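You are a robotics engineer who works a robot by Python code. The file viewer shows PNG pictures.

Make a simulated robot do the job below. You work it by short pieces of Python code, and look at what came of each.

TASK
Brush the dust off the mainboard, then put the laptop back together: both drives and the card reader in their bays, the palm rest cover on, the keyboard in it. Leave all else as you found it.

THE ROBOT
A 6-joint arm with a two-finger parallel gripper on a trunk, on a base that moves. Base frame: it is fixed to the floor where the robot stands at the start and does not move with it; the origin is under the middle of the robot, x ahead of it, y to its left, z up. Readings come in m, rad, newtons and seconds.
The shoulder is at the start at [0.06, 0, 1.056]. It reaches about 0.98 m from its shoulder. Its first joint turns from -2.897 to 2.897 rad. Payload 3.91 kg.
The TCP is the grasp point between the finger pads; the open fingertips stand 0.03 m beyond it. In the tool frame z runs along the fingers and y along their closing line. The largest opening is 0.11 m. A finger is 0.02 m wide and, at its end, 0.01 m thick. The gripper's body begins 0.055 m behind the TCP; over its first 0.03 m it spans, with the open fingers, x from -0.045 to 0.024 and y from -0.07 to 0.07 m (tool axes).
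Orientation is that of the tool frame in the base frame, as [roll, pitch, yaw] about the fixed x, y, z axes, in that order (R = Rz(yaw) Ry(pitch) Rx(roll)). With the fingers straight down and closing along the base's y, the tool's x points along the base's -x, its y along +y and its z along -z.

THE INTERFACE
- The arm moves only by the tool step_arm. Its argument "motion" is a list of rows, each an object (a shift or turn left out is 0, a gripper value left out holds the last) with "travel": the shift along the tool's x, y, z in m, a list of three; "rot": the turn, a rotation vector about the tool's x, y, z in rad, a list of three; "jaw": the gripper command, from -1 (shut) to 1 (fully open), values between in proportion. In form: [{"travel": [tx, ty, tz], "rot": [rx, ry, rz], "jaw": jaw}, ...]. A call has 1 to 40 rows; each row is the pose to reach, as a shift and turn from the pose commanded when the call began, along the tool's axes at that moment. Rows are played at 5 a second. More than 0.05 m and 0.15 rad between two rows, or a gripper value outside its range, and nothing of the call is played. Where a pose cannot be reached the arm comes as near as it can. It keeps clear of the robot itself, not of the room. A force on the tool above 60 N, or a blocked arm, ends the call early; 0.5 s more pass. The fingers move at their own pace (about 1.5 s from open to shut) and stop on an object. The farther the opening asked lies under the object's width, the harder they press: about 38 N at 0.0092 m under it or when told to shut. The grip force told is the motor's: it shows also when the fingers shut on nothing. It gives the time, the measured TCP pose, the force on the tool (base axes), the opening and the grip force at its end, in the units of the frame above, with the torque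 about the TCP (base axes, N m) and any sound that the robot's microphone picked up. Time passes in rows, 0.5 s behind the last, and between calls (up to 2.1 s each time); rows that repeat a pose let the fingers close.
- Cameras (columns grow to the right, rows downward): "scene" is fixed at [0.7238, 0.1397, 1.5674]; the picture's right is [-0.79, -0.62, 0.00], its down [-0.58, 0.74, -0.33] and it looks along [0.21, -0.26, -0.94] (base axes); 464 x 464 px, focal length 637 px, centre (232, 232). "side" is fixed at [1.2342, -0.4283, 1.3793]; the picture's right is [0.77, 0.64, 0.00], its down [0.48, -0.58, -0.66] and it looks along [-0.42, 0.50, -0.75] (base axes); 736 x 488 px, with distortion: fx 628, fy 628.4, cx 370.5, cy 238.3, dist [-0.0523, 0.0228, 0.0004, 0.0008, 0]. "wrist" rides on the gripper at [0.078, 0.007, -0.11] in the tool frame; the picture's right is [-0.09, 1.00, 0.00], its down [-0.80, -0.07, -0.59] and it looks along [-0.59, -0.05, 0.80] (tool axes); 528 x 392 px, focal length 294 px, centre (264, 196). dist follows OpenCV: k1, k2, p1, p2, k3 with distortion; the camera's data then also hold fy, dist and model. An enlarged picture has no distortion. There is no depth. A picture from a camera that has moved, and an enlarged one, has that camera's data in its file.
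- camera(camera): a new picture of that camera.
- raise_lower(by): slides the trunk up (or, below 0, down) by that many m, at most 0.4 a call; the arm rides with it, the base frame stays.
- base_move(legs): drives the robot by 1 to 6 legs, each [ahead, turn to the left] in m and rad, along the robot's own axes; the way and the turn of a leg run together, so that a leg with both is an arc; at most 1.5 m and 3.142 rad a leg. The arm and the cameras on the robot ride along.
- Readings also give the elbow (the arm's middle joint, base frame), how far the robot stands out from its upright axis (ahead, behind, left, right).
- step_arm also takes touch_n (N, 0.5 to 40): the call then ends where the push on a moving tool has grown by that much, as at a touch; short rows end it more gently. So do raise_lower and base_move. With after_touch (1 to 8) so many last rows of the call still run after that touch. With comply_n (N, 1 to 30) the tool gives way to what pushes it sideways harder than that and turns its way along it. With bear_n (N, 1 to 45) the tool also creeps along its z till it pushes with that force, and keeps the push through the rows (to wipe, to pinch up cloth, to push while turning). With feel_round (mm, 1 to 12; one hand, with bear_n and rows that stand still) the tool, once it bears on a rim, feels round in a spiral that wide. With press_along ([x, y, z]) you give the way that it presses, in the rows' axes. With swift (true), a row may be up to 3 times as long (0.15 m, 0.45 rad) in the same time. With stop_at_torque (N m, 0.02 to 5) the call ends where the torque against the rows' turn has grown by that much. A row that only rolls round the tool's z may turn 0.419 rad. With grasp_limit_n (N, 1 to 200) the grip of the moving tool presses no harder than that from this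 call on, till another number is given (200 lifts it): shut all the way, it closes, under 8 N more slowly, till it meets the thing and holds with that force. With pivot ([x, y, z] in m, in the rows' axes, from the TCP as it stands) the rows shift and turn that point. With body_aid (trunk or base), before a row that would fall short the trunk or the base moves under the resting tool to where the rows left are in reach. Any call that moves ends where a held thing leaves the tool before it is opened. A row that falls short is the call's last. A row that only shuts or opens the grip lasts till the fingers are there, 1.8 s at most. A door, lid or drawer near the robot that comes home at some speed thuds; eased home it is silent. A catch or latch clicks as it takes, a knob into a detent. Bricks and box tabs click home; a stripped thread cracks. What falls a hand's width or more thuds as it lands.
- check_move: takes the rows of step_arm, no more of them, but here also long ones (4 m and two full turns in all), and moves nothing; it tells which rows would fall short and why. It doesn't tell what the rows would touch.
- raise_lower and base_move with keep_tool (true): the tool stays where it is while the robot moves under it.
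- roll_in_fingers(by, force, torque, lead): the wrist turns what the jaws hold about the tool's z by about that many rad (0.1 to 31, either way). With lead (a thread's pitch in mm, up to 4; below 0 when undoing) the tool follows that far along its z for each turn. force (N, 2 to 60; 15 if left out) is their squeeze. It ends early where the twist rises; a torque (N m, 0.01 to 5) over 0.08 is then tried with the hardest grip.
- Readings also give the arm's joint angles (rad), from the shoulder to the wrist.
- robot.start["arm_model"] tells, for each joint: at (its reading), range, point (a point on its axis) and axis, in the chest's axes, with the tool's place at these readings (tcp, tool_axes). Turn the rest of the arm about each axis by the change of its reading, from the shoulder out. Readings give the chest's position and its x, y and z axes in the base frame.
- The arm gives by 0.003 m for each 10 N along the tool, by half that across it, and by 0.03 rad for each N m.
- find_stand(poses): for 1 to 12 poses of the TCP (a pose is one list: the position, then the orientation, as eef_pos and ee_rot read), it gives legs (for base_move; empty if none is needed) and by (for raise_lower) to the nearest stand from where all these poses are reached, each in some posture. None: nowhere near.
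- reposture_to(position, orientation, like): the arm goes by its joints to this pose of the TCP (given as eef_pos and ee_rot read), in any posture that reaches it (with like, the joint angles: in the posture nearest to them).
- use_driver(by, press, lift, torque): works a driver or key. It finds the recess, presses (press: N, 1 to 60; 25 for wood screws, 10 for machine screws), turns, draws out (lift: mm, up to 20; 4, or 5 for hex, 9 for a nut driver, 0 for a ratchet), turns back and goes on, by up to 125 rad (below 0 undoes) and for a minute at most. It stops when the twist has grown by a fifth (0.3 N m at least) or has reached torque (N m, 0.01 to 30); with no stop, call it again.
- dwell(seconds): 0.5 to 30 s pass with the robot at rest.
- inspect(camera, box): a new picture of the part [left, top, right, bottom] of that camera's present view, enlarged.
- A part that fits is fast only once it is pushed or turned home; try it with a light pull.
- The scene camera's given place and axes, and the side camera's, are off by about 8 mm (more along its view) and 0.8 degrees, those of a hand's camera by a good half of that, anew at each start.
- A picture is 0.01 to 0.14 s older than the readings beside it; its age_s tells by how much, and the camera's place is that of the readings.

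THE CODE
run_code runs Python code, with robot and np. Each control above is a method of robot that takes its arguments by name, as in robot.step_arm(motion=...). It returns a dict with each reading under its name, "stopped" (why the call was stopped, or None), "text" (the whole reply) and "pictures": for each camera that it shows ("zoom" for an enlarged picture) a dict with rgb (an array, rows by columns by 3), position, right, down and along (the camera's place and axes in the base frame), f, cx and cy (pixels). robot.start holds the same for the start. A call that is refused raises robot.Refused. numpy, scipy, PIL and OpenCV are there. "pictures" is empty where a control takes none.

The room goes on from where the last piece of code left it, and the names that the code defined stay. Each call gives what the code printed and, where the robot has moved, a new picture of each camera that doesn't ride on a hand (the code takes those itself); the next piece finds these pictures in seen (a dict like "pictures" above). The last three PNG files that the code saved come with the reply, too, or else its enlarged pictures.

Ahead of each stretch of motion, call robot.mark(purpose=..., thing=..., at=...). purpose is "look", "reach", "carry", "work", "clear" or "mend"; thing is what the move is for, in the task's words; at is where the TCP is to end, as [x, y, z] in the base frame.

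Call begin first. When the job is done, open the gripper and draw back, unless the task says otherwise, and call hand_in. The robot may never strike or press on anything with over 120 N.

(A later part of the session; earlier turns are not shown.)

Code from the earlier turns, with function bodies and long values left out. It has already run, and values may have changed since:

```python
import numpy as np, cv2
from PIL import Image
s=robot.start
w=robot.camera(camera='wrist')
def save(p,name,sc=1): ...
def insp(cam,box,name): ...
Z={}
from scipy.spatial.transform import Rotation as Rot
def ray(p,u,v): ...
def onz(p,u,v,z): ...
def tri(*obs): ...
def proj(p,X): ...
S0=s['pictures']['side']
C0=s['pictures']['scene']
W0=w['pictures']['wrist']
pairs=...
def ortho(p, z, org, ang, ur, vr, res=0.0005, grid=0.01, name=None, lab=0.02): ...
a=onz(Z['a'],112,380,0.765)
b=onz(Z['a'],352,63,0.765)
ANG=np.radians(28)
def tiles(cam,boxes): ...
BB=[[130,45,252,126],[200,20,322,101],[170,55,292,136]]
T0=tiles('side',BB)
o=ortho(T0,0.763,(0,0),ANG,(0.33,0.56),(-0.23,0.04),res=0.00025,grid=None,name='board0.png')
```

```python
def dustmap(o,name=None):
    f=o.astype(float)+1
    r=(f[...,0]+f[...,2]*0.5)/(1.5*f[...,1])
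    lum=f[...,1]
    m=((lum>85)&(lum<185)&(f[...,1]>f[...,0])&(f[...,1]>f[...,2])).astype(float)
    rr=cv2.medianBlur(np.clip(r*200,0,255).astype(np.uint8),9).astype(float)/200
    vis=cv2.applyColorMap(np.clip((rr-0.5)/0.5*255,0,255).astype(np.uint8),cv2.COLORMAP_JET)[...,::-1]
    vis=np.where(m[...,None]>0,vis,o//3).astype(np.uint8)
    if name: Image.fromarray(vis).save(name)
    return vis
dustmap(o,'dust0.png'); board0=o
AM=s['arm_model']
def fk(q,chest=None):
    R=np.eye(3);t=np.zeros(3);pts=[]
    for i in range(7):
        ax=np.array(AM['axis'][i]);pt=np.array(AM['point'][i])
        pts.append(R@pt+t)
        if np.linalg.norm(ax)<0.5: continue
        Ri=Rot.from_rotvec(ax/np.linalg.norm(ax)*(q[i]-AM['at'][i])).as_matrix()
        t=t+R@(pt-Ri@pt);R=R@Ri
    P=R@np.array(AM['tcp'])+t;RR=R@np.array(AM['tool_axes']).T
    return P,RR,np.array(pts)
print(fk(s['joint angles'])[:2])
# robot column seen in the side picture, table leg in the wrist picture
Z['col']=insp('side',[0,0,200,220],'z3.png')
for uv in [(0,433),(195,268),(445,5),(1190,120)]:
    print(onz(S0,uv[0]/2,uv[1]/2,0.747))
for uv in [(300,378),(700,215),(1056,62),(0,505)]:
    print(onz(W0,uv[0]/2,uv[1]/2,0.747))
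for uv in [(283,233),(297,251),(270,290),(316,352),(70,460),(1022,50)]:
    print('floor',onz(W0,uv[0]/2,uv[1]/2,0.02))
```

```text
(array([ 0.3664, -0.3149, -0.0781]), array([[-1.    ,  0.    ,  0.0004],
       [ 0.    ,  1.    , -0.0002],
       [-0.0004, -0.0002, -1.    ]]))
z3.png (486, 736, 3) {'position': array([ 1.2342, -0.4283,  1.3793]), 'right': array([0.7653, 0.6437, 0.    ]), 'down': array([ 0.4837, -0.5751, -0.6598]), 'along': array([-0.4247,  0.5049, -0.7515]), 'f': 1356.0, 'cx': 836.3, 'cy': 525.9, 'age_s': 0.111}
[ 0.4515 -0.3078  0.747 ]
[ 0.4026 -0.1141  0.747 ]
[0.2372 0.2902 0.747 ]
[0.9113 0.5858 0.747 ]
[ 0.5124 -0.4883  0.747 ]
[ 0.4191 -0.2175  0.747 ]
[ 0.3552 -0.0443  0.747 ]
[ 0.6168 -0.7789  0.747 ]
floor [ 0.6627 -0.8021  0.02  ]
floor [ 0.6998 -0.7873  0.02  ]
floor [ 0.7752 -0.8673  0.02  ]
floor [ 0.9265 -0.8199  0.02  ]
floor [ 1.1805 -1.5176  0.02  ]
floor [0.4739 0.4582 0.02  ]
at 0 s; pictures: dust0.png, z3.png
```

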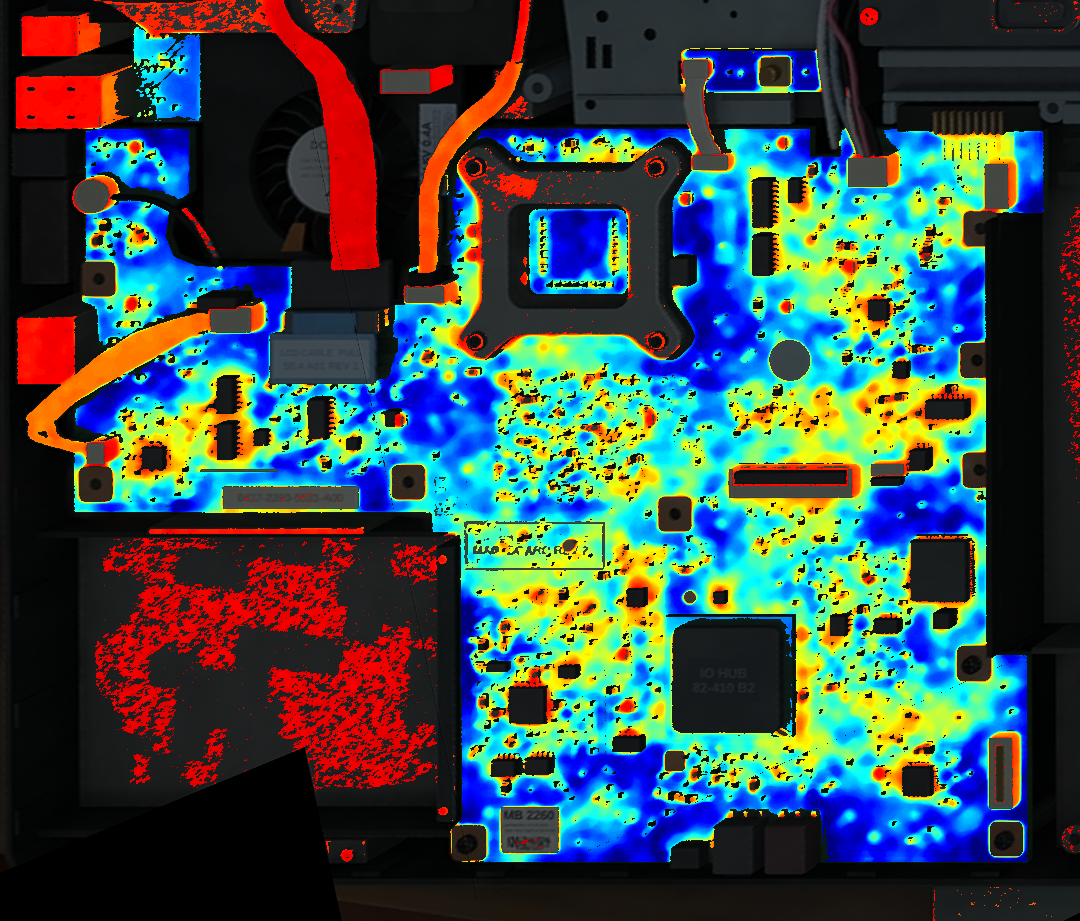

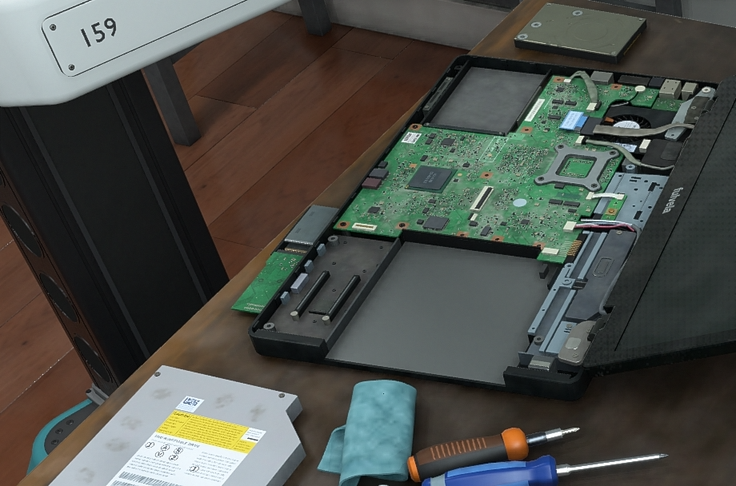

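```python
from scipy.spatial.transform import RotationSpline, Slerp
from scipy.interpolate import CubicSpline, PchipInterpolator
ST={'r':s,'jaw':1.0}
def pose(r=None):
    r=r or ST['r']
    return np.array(r['eef_pos'],float),Rot.from_euler('xyz',r['ee_rot']).as_matrix()
R0=np.diag([-1.,1.,-1.])
def ori(yaw,tilt=0,roll=0):
    # yaw (deg): heading of tool -x; tilt>0: fingers point ahead along heading; roll>0: fingers point to the left of heading
    return Rot.from_euler('z',yaw,degrees=True).as_matrix()@Rot.from_euler('y',-tilt,degrees=True).as_matrix()@Rot.from_euler('x',roll,degrees=True).as_matrix()@R0
def jawof(g): return float(np.clip(g/0.055-1,-1,1))
def rows_from(poses,base=None):
    P,R=base or pose();out=[]
    for p,Rr,j in poses:
        d={'travel':(R.T@(np.asarray(p)-P)).tolist(),'rot':Rot.from_matrix(R.T@Rr).as_rotvec().tolist()}
        if j is not None: d['jaw']=float(j)
        out.append(d)
    return out
def path(wps,v=0.2,wv=0.6,jaw=None,jspan=(0,1),ease=True,start=None):
    P,R=start or pose()
    Ps=np.array([P]+[np.asarray(a,float) for a,b in wps]);Rs=Rot.from_matrix([R]+[b for a,b in wps])
    d=[max(np.linalg.norm(Ps[i+1]-Ps[i])/v,(Rs[i].inv()*Rs[i+1]).magnitude()/wv,1e-3) for i in range(len(wps))]
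    T=np.concatenate([[0],np.cumsum(d)])
    cs=PchipInterpolator(T,Ps) if len(wps)>1 else (lambda t:Ps[0]+np.outer(t/T[-1],Ps[1]-Ps[0]))
    qs=Rs.as_quat()
    for i in range(1,len(qs)):
        if qs[i]@qs[i-1]<0: qs[i]*=-1
    if len(wps)>1:
        qq=PchipInterpolator(T,qs); sl=lambda t:Rot.from_quat(qq(t))
    else: sl=Slerp(T,Rs)
    n=max(1,int(np.ceil(T[-1]*5+(1.5 if ease else 0))))
    while True:
        if ease and n>2:
            sp=np.minimum(1,np.minimum(np.arange(n)+0.8,n-np.arange(n)-0.4)/2.0);tt=np.cumsum(sp)/sp.sum()
        else: tt=np.arange(1,n+1)/n
        t=np.clip(tt*T[-1],0,T[-1]);pp=cs(t);rr=sl(t)
        dp=np.linalg.norm(np.diff(np.vstack([P,pp]),axis=0),axis=1).max()
        ra=Rot.concatenate([Rs[0],rr]);dr=(ra[:-1].inv()*ra[1:]).magnitude().max()
        if dp<0.047 and dr<0.14: break
        n+=1
    out=[]
    for i in range(n):
        j=None
        if jaw is not None:
            a=np.clip((tt[i]-jspan[0])/(jspan[1]-jspan[0]),0,1); j=ST['jaw']+(jaw-ST['jaw'])*a
        out.append((pp[i],rr[i].as_matrix(),j))
    return out
def rep(r):
    print('t',r['t'],'pos',r['eef_pos'],'rot',r['ee_rot'],'F',r['wrist_force'],'T',r['ft_torque'],'gap',r['finger_gap'],'gf',r['grip_force'],'stop',r['stopped'])
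    print('   q',r['joint angles'],'chest',r['chest position'])
    for l in r['text'].split('\n'):
        if not any(l.startswith(k) for k in ['t:','eef_pos','ee_rot','wrist_force','ft_torque','finger_gap','grip_force','joint angles','elbow','trunk travel','robot x','stands out','chest']): print('   >',l)
def play(poses,**kw):
    r=None
    for i in range(0,len(poses),40):
        ch=poses[i:i+40]
        r=robot.step_arm(motion=rows_from(ch),**kw);ST['r']=r
        js=[j for _,_,j in ch if j is not None]
        if js: ST['jaw']=js[-1]
        rep(r)
        if r['stopped']: break
    return r
def go(wps,v=0.2,wv=0.6,jaw=None,jspan=(0,1),hold=0,ease=True,**kw):
    ps=path(wps,v,wv,jaw,jspan,ease)
    ps+= [ps[-1]]*hold
    return play(ps,**kw)
def chk(wps):
    print(robot.check_move(motion=rows_from([(a,b,None) for a,b in wps]))['text'])
def mark(p,t,at): robot.mark(purpose=p,thing=t,at=[float(x) for x in at])
PIC={}
def wrist(key,sc=2,name=None):
    p=robot.camera(camera='wrist')['pictures']['wrist'];p['tool']=pose();PIC[key]=p
    save(p,name or key+'.png',sc);return p
def wz(key,box,sv=True):
    p=robot.inspect(camera='wrist',box=box)['pictures']['zoom'];p['tool']=pose();PIC[key]=p
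    if sv: save(p,key+'.png',2)
    return p
W0['tool']=pose(s);PIC['w0']=W0
for k in 'hi': Z[k]['tool']=pose(s)
print(ori(0,40))
A1=(np.array([0.53,-0.235,0.93]),ori(0,18))
chk([A1,(np.array([0.64,-0.189,0.845]),ori(0,40)),(np.array([0.695,-0.189,0.78]),ori(0,40))])
mark('reach','brush',A1[0])
go([A1])
wrist('w1');
```

```text
[[-0.766   0.      0.6428]
 [ 0.      1.      0.    ]
 [-0.6428  0.     -0.766 ]]
every row is in reach
t 1.9 pos [0.529, -0.2351, 0.931] rot [3.14, 0.313, -3.138] F [-0.5, -0.8, 0.1] T [0.02, -0.01, 0.0] gap 0.1103 gf 0.1 stop None
   q [0.525, 0.468, 0.0, 2.016, 0.398, 0.417, -0.876] chest [0.001, 0.0013, 1.0564]
   > joints allow a turn about the tool's z of: [3.84, -2.094]
at 2 s; pictures: scene, side, w1.png
```

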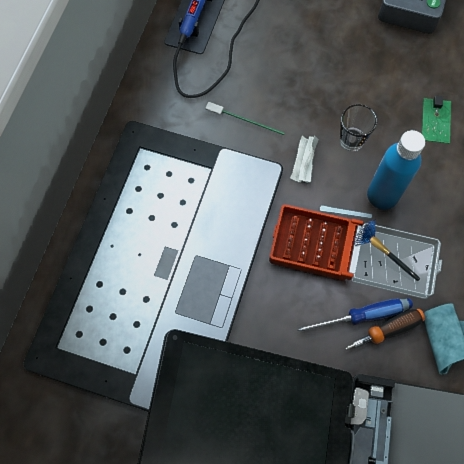

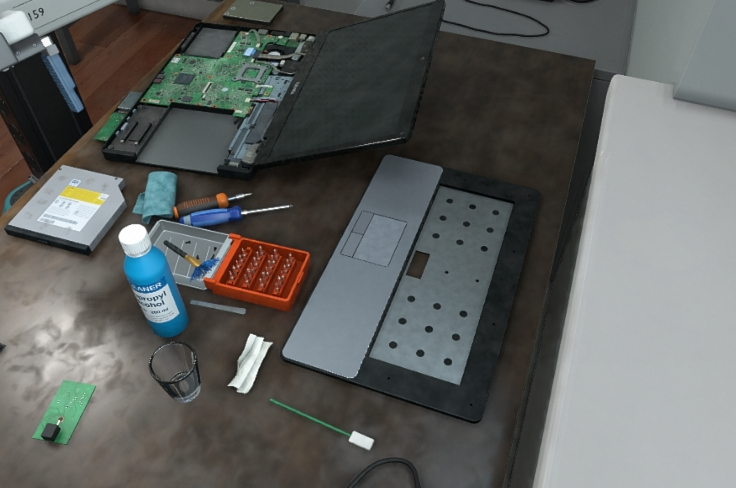

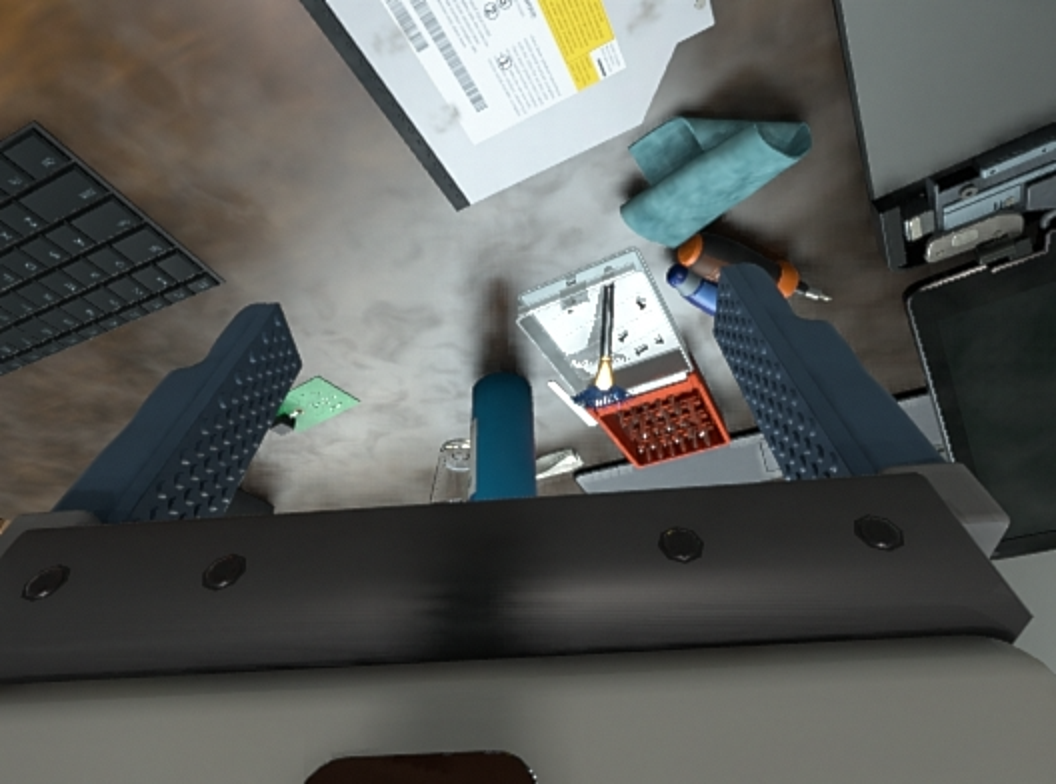

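```python
wz('w1a',[245,105,375,240]);wz('w1b',[140,0,400,130]);wz('w1c',[0,50,130,190]);wz('w1d',[400,30,528,160],sv=False)
for k in ['w1a','w1b','w1c']: print(k,PIC[k]['f'],PIC[k]['cx'],PIC[k]['cy'])
```

```text
w1a 854.3 130.4 264.2
w1b 597.5 251.8 398.0
w1c 823.8 739.2 408.8
at 2 s; pictures: w1a.png, w1b.png, w1c.png
```

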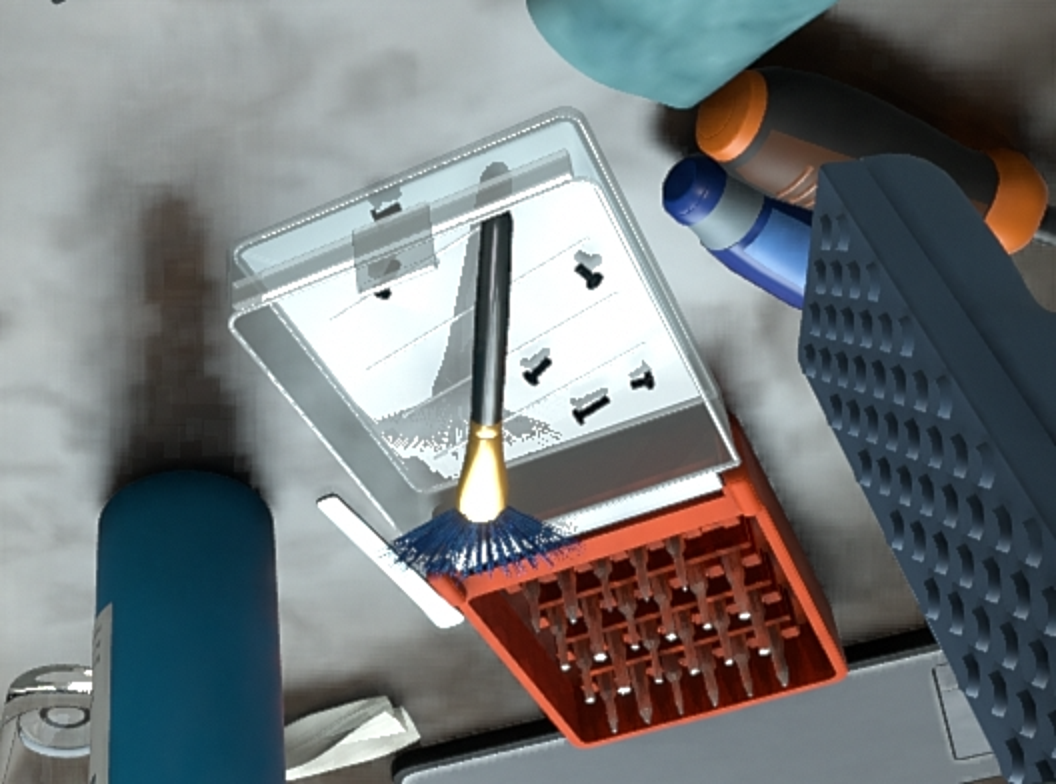

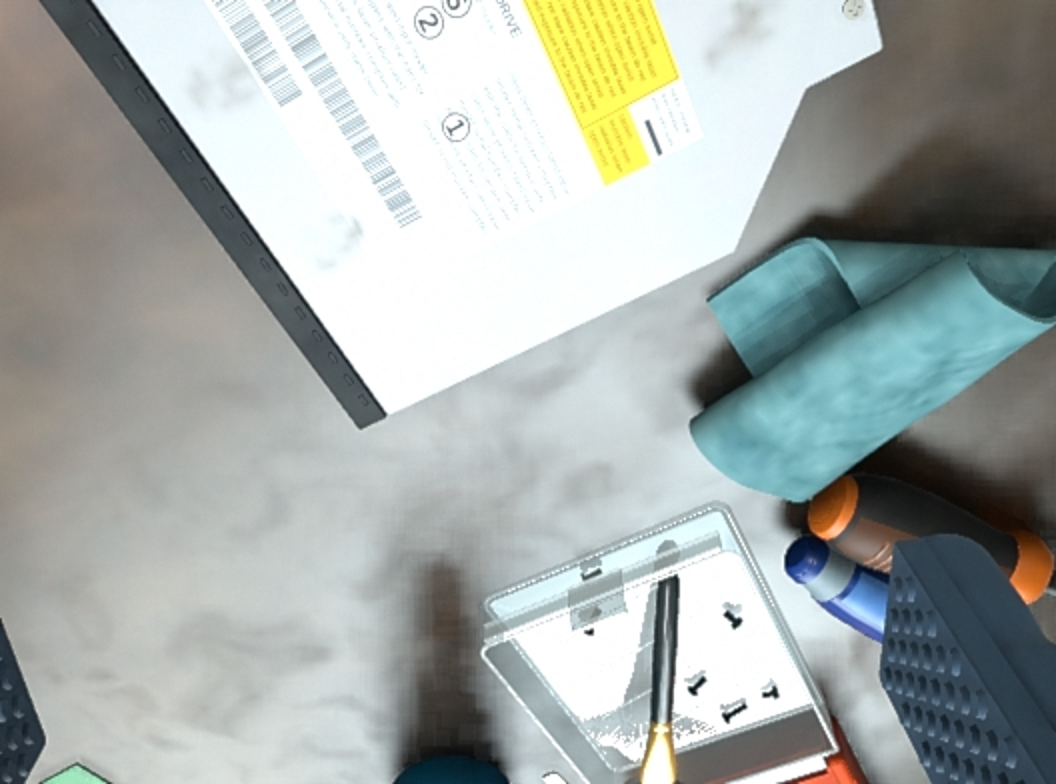

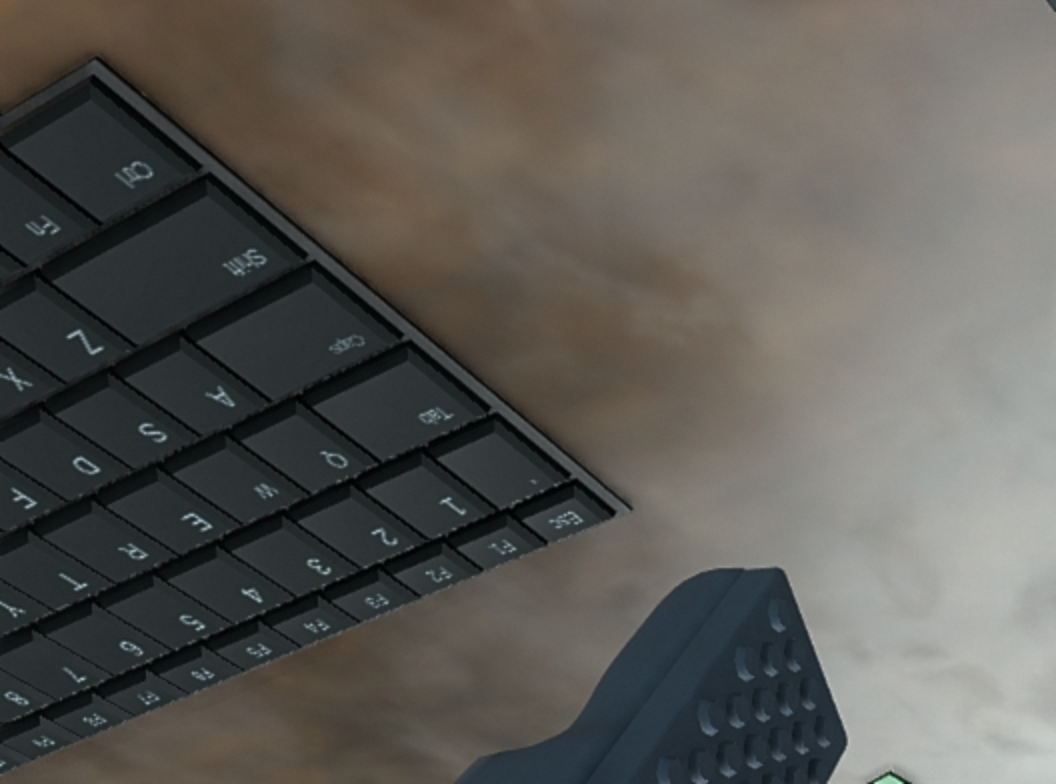

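```python
from scipy.optimize import least_squares
PIC.update({'S0':S0,'C0':C0}); 
for k,v in Z.items(): PIC['z'+k]=v
def kind(p):
    if 'tool' in p: return 0
    return 1 if abs(p['position'][0]-1.2342)<1e-3 else 2
CAL=np.zeros(18)
def corr(p,cal=None):
    cal=CAL if cal is None else cal
    k=kind(p);c=cal[6*k:6*k+6]
    Rc=np.array([p['right'],p['down'],p['along']]).T
    q=dict(p);q['position']=np.array(p['position'])+Rc@c[:3]
    Rn=Rc@Rot.from_rotvec(c[3:]).as_matrix()
    q['right'],q['down'],q['along']=Rn.T
    return q
def cp(k): return corr(PIC[k])
OBS={
'swab':[('S0',270.5,399.5),('C0',284.5,134)],
'pha':[('S0',393,344.5),('C0',191,180)],'phb':[('S0',447.5,361.5),('C0',147,167.5)],'phc':[('S0',449.5,201),('C0',127,350)],'phd':[('S0',495.5,212.5),('C0',79,334)],
'bluetip':[('S0',291.5,206),('C0',299,329.5)],
'pcb1':[('S0',95.5,385.5),('C0',422.5,140.5),('w1',180,200.5)],'pcb2':[('S0',64,380),('C0',450,142.5),('w1',159,188)],
'bottle':[('S0',133,234),('C0',413,141.5)],
'collar':[('zf',298,253),('zg',202,220),('w1a',243.5,215)],
'ferrule':[('zf',362,292),('zg',139,166),('w1a',240.5,256)],
'screw1':[('zf',305,174),('zg',235,344),('w1a',294,138)],
'screw2':[('zf',452,210),('zg',110,312),('w1a',322,190)],
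'screw3':[('zf',356,255),('zg',170,267),('w1a',268,186)],
'crc':[('zd',118,325),('zh',261,187)],'pin1':[('zd',290,340),('zh',291,309)],'pin2':[('zd',377,352),('zh',302,352)],
'boss':[('zd',220,373),('zh',244,309)],'boss2':[('zd',398,132),('zh',516,174)],
'dvds1':[('ze',303,63),('zh',65,282)],'dvds2':[('ze',554,106),('w1b',427,3.5)],
'dvdA':[('ze',586,107),('w1b',441,24.5)],'dvdB':[('ze',562,138),('w1b',403.5,44)],'dvdC':[('ze',593,197),('w1b',367.5,126)],
'dvdD':[('ze',434,399),('w1b',193.5,207.5),('w0',310,233)],
'dvd1':[('ze',379,254),('w1b',228,63.5)],'dvd2':[('ze',337,231),('w1b',214.5,11.5)],
'yel':[('ze',489,222),('w1b',303,92),('w0',351,205.5)],
'kbFL':[('zi',346,159),('w1c',48,28.5)],
'ctrl':[('zi',341,201),('w1c',67,87)],'kZ':[('zi',283,263),('w1c',42,171)],'kA':[('zi',327,285),('w1c',110,199)],'kS':[('zi',288,298),('w1c',76,216)],
}
FING=[('w1a',410.5,82.5,1,1),('w1a',400,179,-1,1),('w1c',390.5,284.5,1,-1),('w1c',424,371,-1,-1)]
def bundle(show=True):
    global CAL,PT
    names=list(OBS)
    X0=np.array([tri(*[(cp(k),u,v) for k,u,v in OBS[n]])[0] for n in names])
    sig=np.array([.003,.003,.004,.006,.006,.006]+[.005,.005,.009,.01,.01,.01]*2)
    def res(x,det=False):
        cal=x[:18];fw,fz=x[18:20];X=x[20:].reshape(-1,3);out=[cal/sig,[(fw-0.009)/0.002,(fz-0.03)/0.0007]];cache={};dd={}
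        def g(k):
            if k not in cache: cache[k]=corr(PIC[k],cal)
            return cache[k]
        for n,Xi in zip(names,X):
            for k,u,v in OBS[n]:
                q=g(k);dist=np.linalg.norm(Xi-q['position'])
                sg=np.hypot(1.0,0.0004*q['f']/dist)
                e=(proj(q,Xi)-[u,v]);out.append(e/sg);dd[(n,k)]=np.linalg.norm(e)*dist/q['f']*1000
        for k,u,v,sx,sy in FING:
            P,R=PIC[k]['tool'];e=proj(g(k),P+R@[sx*fw,sy*0.05515,fz])-[u,v];out.append(e/3.0);dd[('f',k,sx)]=np.linalg.norm(e)*0.16/PIC[k]['f']*1000
        return dd if det else np.concatenate(out)
    r=least_squares(res,np.concatenate([CAL,[0.009,0.03],X0.ravel()]),loss='soft_l1',x_scale=0.005)
    CAL=r.x[:18].copy();PT=dict(zip(names,r.x[20:].reshape(-1,3)))
    print('cal',CAL.reshape(3,6),'finger',r.x[18:20],'cost',r.cost)
    dd=res(r.x,True);print('worst mm',[(k,round(v,1)) for k,v in sorted(dd.items(),key=lambda a:-a[1])[:8]],'median',np.median(list(dd.values())))
    if show:
        for n in names: print(n,PT[n])
bundle()
```

```text
cal [[ 0.0047 -0.0023  0.0047 -0.0061  0.0069  0.0031]
 [-0.0004 -0.0026  0.001   0.003   0.0003  0.0008]
 [-0.0025 -0.0011 -0.0025  0.0045 -0.0047  0.0015]] finger [0.0095 0.0298] cost 10.022105765451537
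worst mm [(('dvdD', 'w0'), np.float64(3.3)), (('pcb1', 'C0'), np.float64(0.7)), (('collar', 'w1a'), np.float64(0.7)), (('pcb2', 'C0'), np.float64(0.6)), (('yel', 'w1b'), np.float64(0.6)), (('collar', 'zf'), np.float64(0.5)), (('yel', 'w0'), np.float64(0.5)), (('screw2', 'zg'), np.float64(0.4))] median 0.16309051889707193
swab [ 0.9427 -0.2521  0.7529]
pha [ 1.0022 -0.1126  0.7552]
phb [ 1.0636 -0.0899  0.7543]
phc [0.9166 0.1212 0.7546]
phd [0.9786 0.1437 0.755 ]
bluetip [ 0.759  -0.0332  0.762 ]
pcb1 [ 0.7803 -0.367   0.7513]
pcb2 [ 0.7471 -0.3869  0.7516]
bottle [ 0.7777 -0.2593  0.911 ]
collar [ 0.7267 -0.1872  0.7698]
ferrule [ 0.7517 -0.1877  0.7749]
screw1 [ 0.696  -0.1648  0.7552]
screw2 [ 0.7325 -0.1492  0.7551]
screw3 [ 0.726  -0.1736  0.7553]
crc [ 0.4132 -0.1239  0.7567]
pin1 [ 0.4635 -0.1033  0.7657]
pin2 [ 0.4851 -0.0925  0.766 ]
boss [ 0.4617 -0.1229  0.7661]
boss2 [ 0.4132 -0.0334  0.7662]
dvds1 [ 0.4436 -0.1991  0.7637]
dvds2 [ 0.526  -0.1577  0.7638]
dvdA [ 0.5339 -0.151   0.7633]
dvdB [ 0.5398 -0.1644  0.7629]
dvdC [ 0.5718 -0.1752  0.764 ]
dvdD [ 0.6061 -0.2562  0.7629]
dvd1 [ 0.5408 -0.2326  0.7632]
dvd2 [ 0.5219 -0.2356  0.7633]
yel [ 0.555  -0.2026  0.7631]
kbFL [ 0.5531 -0.4436  0.7487]
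ctrl [ 0.571  -0.4494  0.7525]
kZ [ 0.6009 -0.4811  0.7539]
kA [ 0.6163 -0.4671  0.7528]
kS [ 0.6232 -0.4859  0.7521]
at 2 s; pictures: none, as the robot has not moved
```

```python
def ik(P,R,q0=None,chest=None):
    q0=np.array(ST['r']['joint angles'] if q0 is None else q0,float)
    if chest is None:
        c=np.array(ST['r']['chest position']);Rc=np.array(ST['r']['chest axes']).T
    else: c,Rc=chest
    Pl=Rc.T@(np.asarray(P)-c);Rl=Rc.T@R
    idx=[0,1,3,4,5,6]
    def f(x):
        q=np.zeros(7);q[idx]=x;p,r,_=fk(q)
        return np.concatenate([(p-Pl)*3,Rot.from_matrix(r@Rl.T).as_rotvec(),(x-q0[idx])*1e-4])
    lo=np.array(AM['range'])[idx,0];hi=np.array(AM['range'])[idx,1]
    r=least_squares(f,np.clip(q0[idx],lo+1e-3,hi-1e-3),bounds=(lo,hi))
    q=np.zeros(7);q[idx]=r.x
    return q,np.linalg.norm(r.fun[:6])
def qpath(ps,q0=None,chest=None,every=1):
    q=q0
    for i,a in enumerate(ps):
        q,e=ik(a[0],a[1],q,chest)
        if i%every==0 or i==len(ps)-1 or e>1e-3: print(i,np.round(a[0],3),np.round(q,2),round(e,4))
    return q
def L(u,v,z): return np.array([u*np.cos(ANG)-v*np.sin(ANG),u*np.sin(ANG)+v*np.cos(ANG),z])
def toL(X): X=np.asarray(X);return np.array([X[0]*np.cos(ANG)+X[1]*np.sin(ANG),-X[0]*np.sin(ANG)+X[1]*np.cos(ANG),X[2]])
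for th in (35,40):
    print(th);q=qpath(path([(np.array([0.66,-0.187,0.84]),ori(0,th)),(np.array([0.697,-0.187,0.786]),ori(0,th))]))
print('brushing')
qpath(path([(np.array([0.66,-0.18,0.87]),ori(0,30)),(L(0.50,-0.19,0.86),ori(28,-25)),(L(0.32,-0.19,0.83),ori(28,-25)),(L(0.32,-0.05,0.83),ori(28,-25)),(L(0.42,0.0,0.83),ori(28,-25))],start=(np.array([0.697,-0.187,0.786]),ori(0,40))),q,every=2)
print('handle end',tri((cp('zf'),176,174),(cp('zg'),333,335)))
for uv in [(53,197),(148,80),(85,115)]: print('fan',onz(cp('zg'),*uv,0.779))
print('fan tips',tri((cp('zf'),486,260),(cp('zg'),53,197),(cp('w1a'),292,272)),tri((cp('zf'),315,390),(cp('zg'),148,79),(cp('w1a'),192,275)))
```

```text
35
0 [ 0.542 -0.228  0.926] [ 0.51  0.48  0.    2.02  0.5   0.37 -0.96] 0.0
1 [ 0.571 -0.214  0.911] [ 0.47  0.53  0.    2.02  0.81  0.28 -1.23] 0.0
2 [ 0.601 -0.201  0.892] [ 0.43  0.6   0.    2.    1.29  0.22 -1.66] 0.0
3 [ 0.628 -0.192  0.871] [ 0.4   0.67  0.    1.95  1.71  0.22 -2.06] 0.0
4 [ 0.653 -0.187  0.847] [ 0.38  0.75  0.    1.89  1.92  0.23 -2.24] 0.0
5 [ 0.676 -0.187  0.821] [ 0.36  0.84  0.    1.81  1.96  0.22 -2.27] 0.0
6 [ 0.691 -0.187  0.796] [ 0.35  0.91  0.    1.74  2.    0.22 -2.3 ] 0.0
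7 [ 0.697 -0.187  0.786] [ 0.35  0.94  0.    1.72  2.01  0.22 -2.31] 0.0
40
0 [ 0.542 -0.228  0.926] [ 0.51  0.48  0.    2.03  0.54  0.35 -1.  ] 0.0
1 [ 0.571 -0.214  0.911] [ 0.48  0.53  0.    2.04  1.01  0.26 -1.43] 0.0
2 [ 0.601 -0.201  0.892] [ 0.44  0.6   0.    2.03  1.68  0.24 -2.06] 0.0
3 [ 0.628 -0.192  0.871] [ 0.41  0.68  0.    1.99  2.1   0.29 -2.45] 0.0
4 [ 0.653 -0.187  0.847] [ 0.39  0.76  0.    1.93  2.26  0.32 -2.59] 0.0
5 [ 0.676 -0.187  0.821] [ 0.37  0.84  0.    1.85  2.3   0.32 -2.61] 0.0
6 [ 0.691 -0.187  0.796] [ 0.36  0.91  0.    1.78  2.33  0.32 -2.63] 0.0
7 [ 0.697 -0.187  0.786] [ 0.36  0.94  0.    1.76  2.34  0.32 -2.64] 0.0
brushing
0 [ 0.692 -0.187  0.802] [ 0.36  0.9   0.    1.78  2.24  0.28 -2.54] 0.0
2 [ 0.666 -0.182  0.866] [ 0.35  0.73  0.    1.83  1.28  0.19 -1.58] 0.0
4 [ 0.642 -0.161  0.87 ] [ 0.31  0.69  0.    1.84  0.47  0.26 -0.78] 0.0
6 [ 0.62  -0.11   0.869] [ 0.2   0.68  0.    1.81  0.04  0.47 -0.36] 0.0
8 [ 0.6   -0.044  0.867] [ 0.06  0.71  0.    1.75 -0.1   0.74 -0.24] 0.0
10 [0.577 0.019 0.865] [-0.08  0.76  0.    1.68 -0.14  0.97 -0.22] 0.0
12 [0.549 0.06  0.862] [-0.17  0.78  0.    1.68 -0.14  1.08 -0.21] 0.0
14 [0.511 0.061 0.857] [-0.19  0.74  0.    1.81 -0.15  1.02 -0.2 ] 0.0
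16 [0.447 0.021 0.843] [-0.13  0.67  0.    2.04 -0.2   0.86 -0.2 ] 0.0
18 [ 0.385 -0.015  0.831] [-0.06  0.62  0.    2.24 -0.28  0.7  -0.18] 0.0
20 [0.341 0.007 0.83 ] [-0.13  0.58  0.    2.37 -0.26  0.63 -0.12] 0.0
22 [0.309 0.081 0.83 ] [-0.35  0.57  0.    2.4  -0.1   0.61 -0.04] 0.0
24 [0.316 0.141 0.83 ] [-0.5   0.59  0.    2.31  0.01  0.67  0.  ] 0.0
26 [0.361 0.189 0.83 ] [-0.55  0.66  0.    2.12  0.03  0.79  0.03] 0.0
27 [0.371 0.197 0.83 ] [-0.55  0.68  0.    2.08  0.03  0.82  0.03] 0.0
handle end (array([ 0.6733, -0.1857,  0.7568]), [0.0002, 0.0002])
fan [ 0.767 -0.161  0.779]
fan [ 0.7653 -0.2114  0.779 ]
fan [ 0.7744 -0.1895  0.779 ]
fan tips (array([ 0.767 , -0.1628,  0.7754]), [0.0005, 0.0005, 0.0001]) (array([ 0.7655, -0.2123,  0.7747]), [0.0006, 0.0012, 0.0017])
at 2 s; pictures: none, as the robot has not moved
```

```python
RB=ori(-1.6,35);GB=np.array([0.6996,-0.1866,0.787])
pre=GB-RB[:,2]*0.035
mark('reach','brush',GB)
go([(np.array([0.62,-0.195,0.875]),ori(-1,30)),(pre,RB)],v=0.15,jaw=jawof(0.02),jspan=(0,0.6),hold=1)
wrist('w2');wz('w2a',[190,70,330,210]);
Z['k']=insp('side',[100,170,260,300],'z1.png')
```

```text
t 4.3 pos [0.6816, -0.1867, 0.8155] rot [3.139, 0.614, 3.11] F [0.7, 0.6, 0.1] T [0.0, -0.02, 0.02] gap 0.0195 gf 0.0 stop None
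   q [0.349, 0.852, 0.0, 1.792, 2.039, 0.204, -2.309] chest [0.0011, 0.0014, 1.0564]
   > joints allow a turn about the tool's z of: [5.236, -0.698]
z1.png (486, 736, 3) {'position': array([ 1.2342, -0.4283,  1.3793]), 'right': array([0.7653, 0.6437, 0.    ]), 'down': array([ 0.4837, -0.5751, -0.6598]), 'along': array([-0.4247,  0.5049, -0.7515]), 'f': 2326.7, 'cx': 1079.6, 'cy': 255.7, 'age_s': 0.117}
at 4 s; pictures: scene, side, w2.png, w2a.png, z1.png
```

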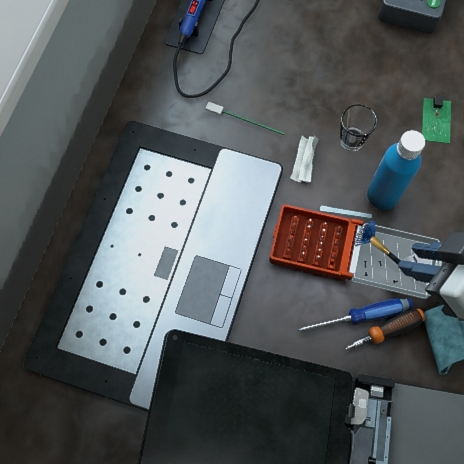

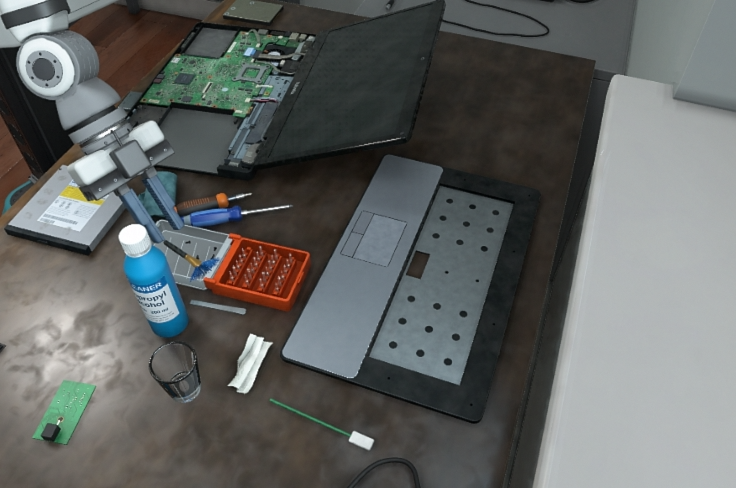

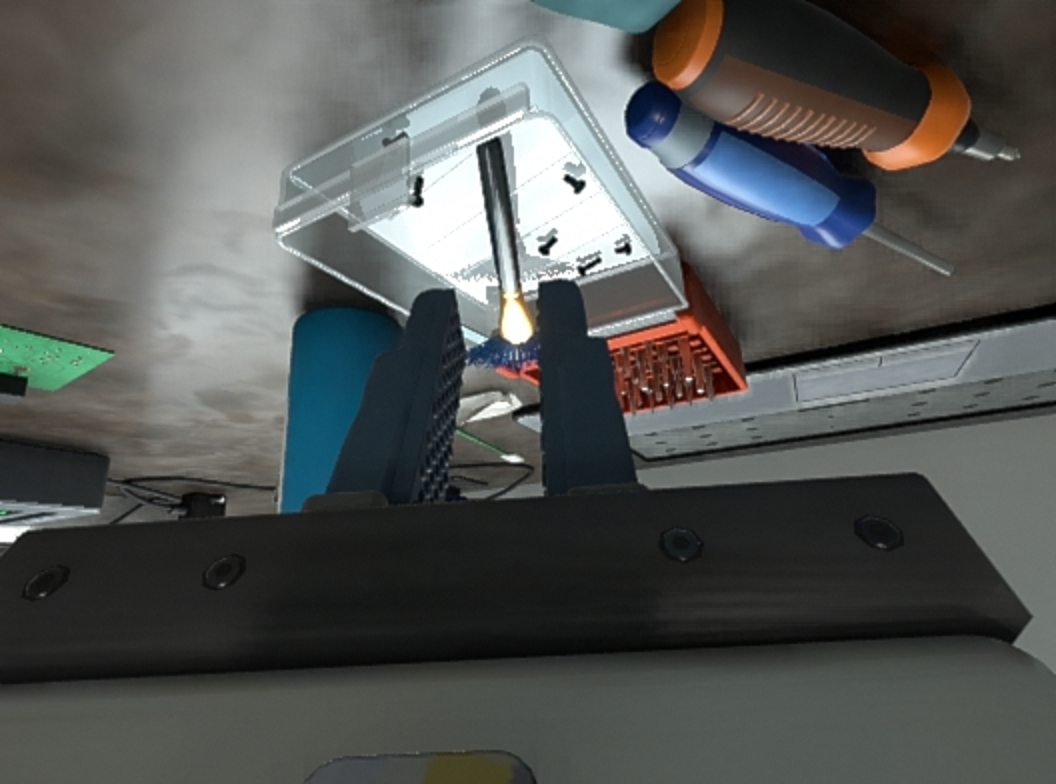

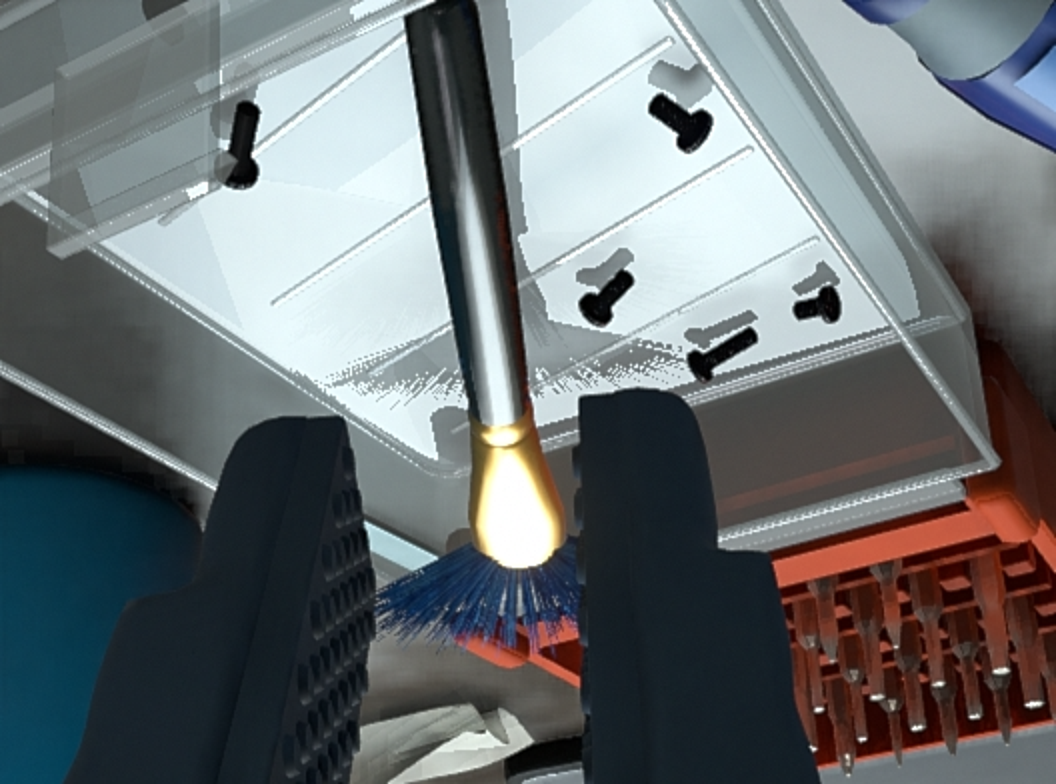

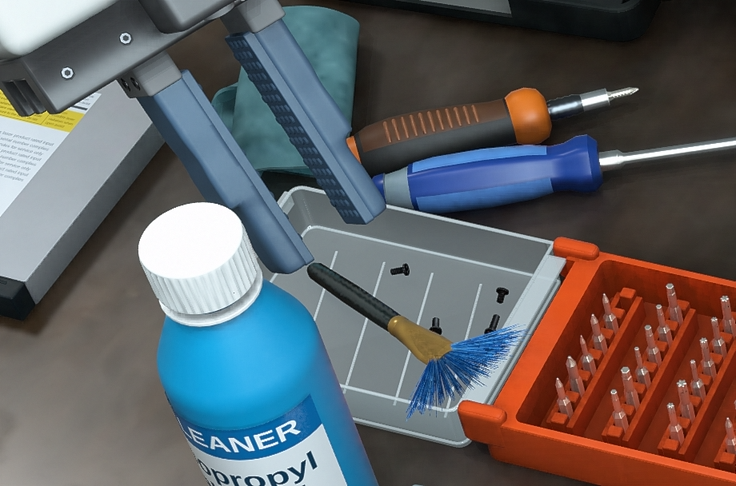

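```python
PIC['zk']=Z['k']
for n in ['collar','ferrule','screw1','screw2','screw3']: print(n,proj(cp('w2a'),PT[n])*2)
P,R=pose()
for sx in (1,-1):
    for sy in (1,-1): print(sx,sy,proj(cp('zk'),P+R@[sx*0.0095,sy*0.00975,0.03]),proj(cp('w2a'),P+R@[sx*0.0095,sy*0.00975,0.03])*2)
OBS['collar'].append(('w2a',251,215));OBS['screw1'].append(('w2a',341,61));OBS['screw2'].append(('w2a',410,153));OBS['screw3'].append(('w2a',303,149))
OBS['bluetip'].append(('w2',476,136));OBS['pcb1'].append(('w2',57,177));OBS['ortip']=[('zk',639,90),('w2',510,77),('C0',345.5,349),('w1',416,149.5)]
OBS['dvdD']=OBS['dvdD'][:2]
bundle(False)
for n in ['collar','ferrule','screw1','screw2','screw3','dvds1','pcb1']: print(n,PT[n])
```

```text
collar [503.5697 436.9083]
ferrule [525.8774 563.775 ]
screw1 [684.4947 137.1413]
screw2 [822.5166 316.8132]
screw3 [613.3655 310.4209]
1 1 [344.3579 226.6583] [573.8979 403.6223]
1 -1 [297.3557 258.3922] [359.1982 421.3144]
-1 1 [364.4737 227.6184] [589.2745 581.495 ]
-1 -1 [316.8094 259.9787] [389.6639 596.9278]
cal [[ 0.005  -0.0018  0.0049 -0.0017  0.0049  0.0044]
 [-0.0019 -0.0028  0.0001  0.0014  0.0023  0.0021]
 [-0.0028 -0.0009 -0.0031  0.0046 -0.0043  0.0033]] finger [0.0094 0.0299] cost 11.135757950715645
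worst mm [(('ortip', 'w1'), np.float64(1.2)), (('pcb1', 'C0'), np.float64(1.0)), (('pcb2', 'C0'), np.float64(0.7)), (('collar', 'zf'), np.float64(0.6)), (('collar', 'w1a'), np.float64(0.6)), (('dvdB', 'w1b'), np.float64(0.5)), (('screw3', 'w1a'), np.float64(0.5)), (('pin2', 'zh'), np.float64(0.5))] median 0.21726996225599166
collar [ 0.7264 -0.1874  0.7687]
ferrule [ 0.7514 -0.188   0.7736]
screw1 [ 0.6956 -0.1649  0.7538]
screw2 [ 0.7322 -0.1494  0.7536]
screw3 [ 0.7256 -0.174   0.7538]
dvds1 [ 0.4434 -0.199   0.7624]
pcb1 [ 0.7795 -0.3678  0.7503]
at 4 s; pictures: none, as the robot has not moved
```

```python
GB=np.array([0.6996,-0.187,0.7858])
r=go([(GB,RB)],v=0.05,touch_n=4)
if not r['stopped']:
    r=play([(GB,RB,-1)]*2)
GBm=pose()
Z['k']=insp('side',[130,190,250,290],'z1.png')
wz('w3a',[190,70,330,210]);
```

```text
t 6.3 pos [0.7007, -0.1878, 0.7873] rot [-3.136, 0.608, 3.115] F [0.1, -0.3, 0.1] T [0.0, 0.03, 0.02] gap 0.0195 gf 0.2 stop None
   q [0.335, 0.935, 0.0, 1.71, 2.063, 0.19, -2.325] chest [0.0012, 0.0014, 1.0564]
   > joints allow a turn about the tool's z of: [5.411, -0.698]
t 7.0 pos [0.6994, -0.1868, 0.7849] rot [3.139, 0.612, 3.107] F [-0.1, 0.2, 0.6] T [0.02, 0.03, -0.01] gap 0.006 gf 38.1 stop None
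   q [0.339, 0.937, 0.0, 1.717, 2.1, 0.204, -2.361] chest [0.0012, 0.0014, 1.0564]
   > joints allow a turn about the tool's z of: [5.411, -0.698]
z1.png (486, 736, 3) {'position': array([ 1.2342, -0.4283,  1.3793]), 'right': array([0.7653, 0.6437, 0.    ]), 'down': array([ 0.4837, -0.5751, -0.6598]), 'along': array([-0.4247,  0.5049, -0.7515]), 'f': 3032.9, 'cx': 1245.1, 'cy': 234.9, 'age_s': 0.136}
at 7 s; pictures: scene, side, z1.png, w3a.png
```

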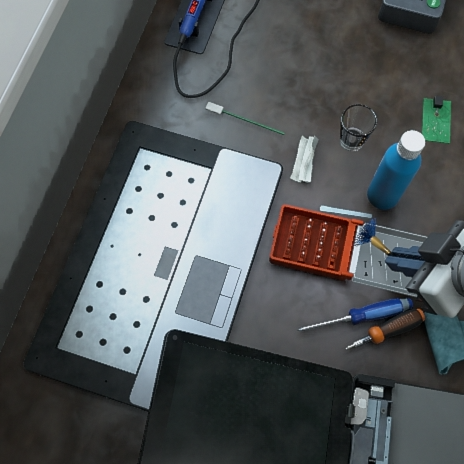

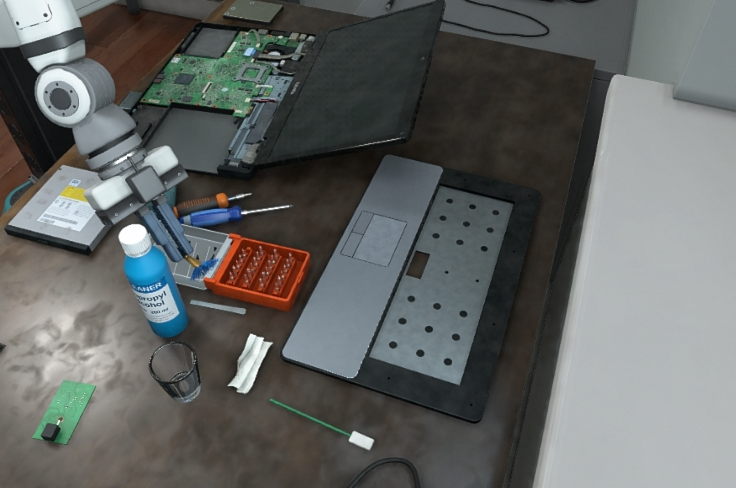

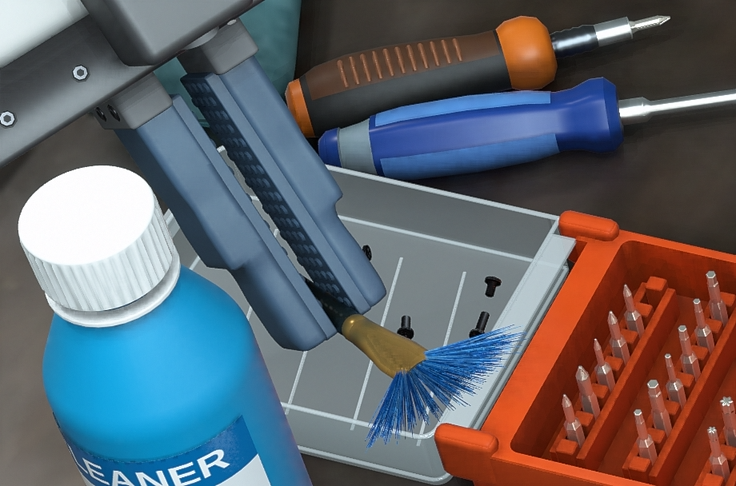

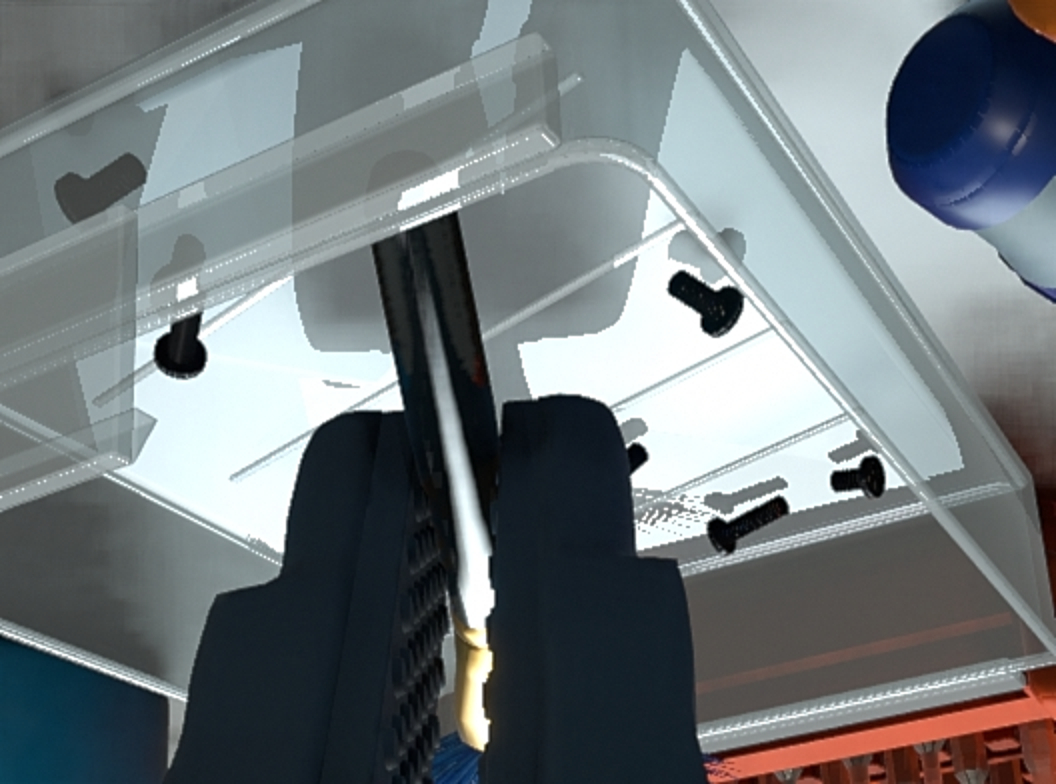

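```python
P,R=GBm
TIPb=np.array([0.7765,-0.1885,0.7785]);TIP=R.T@(TIPb-P);print(TIP)
RW=ori(28,-31)
def tipTCP(X,Rr=None): 
    Rr=RW if Rr is None else Rr
    return np.asarray(X)-Rr@TIP
e=tipTCP(L(0.505,-0.185,0.80))
mark('carry','brush',e)
go([(np.array([0.69,-0.183,0.835]),ori(-1,33)),(np.array([0.62,-0.10,0.88]),ori(12,8)),(e,RW)],v=0.2,wv=0.6,hold=1)
wrist('w4');Z['k']=insp('side',[120,20,320,150],'z1.png')
```

```text
[-0.0594  0.0008  0.0495]
t 10.3 pos [0.507, 0.0614, 0.8723] rot [3.142, -0.539, -2.645] F [-0.2, 0.3, -1.0] T [-0.05, -0.03, 0.03] gap 0.0059 gf 37.7 stop None
   q [-0.202, 0.75, 0.0, 1.754, -0.162, 1.162, -0.19] chest [0.0013, 0.0016, 1.0564]
   > joints allow a turn about the tool's z of: [3.142, -2.793]
z1.png (486, 736, 3) {'position': array([ 1.2342, -0.4283,  1.3793]), 'right': array([0.7653, 0.6437, 0.    ]), 'down': array([ 0.4837, -0.5751, -0.6598]), 'along': array([-0.4247,  0.5049, -0.7515]), 'f': 2269.9, 'cx': 918.9, 'cy': 802.9, 'age_s': 0.113}
at 10 s; pictures: scene, side, w4.png, z1.png
```

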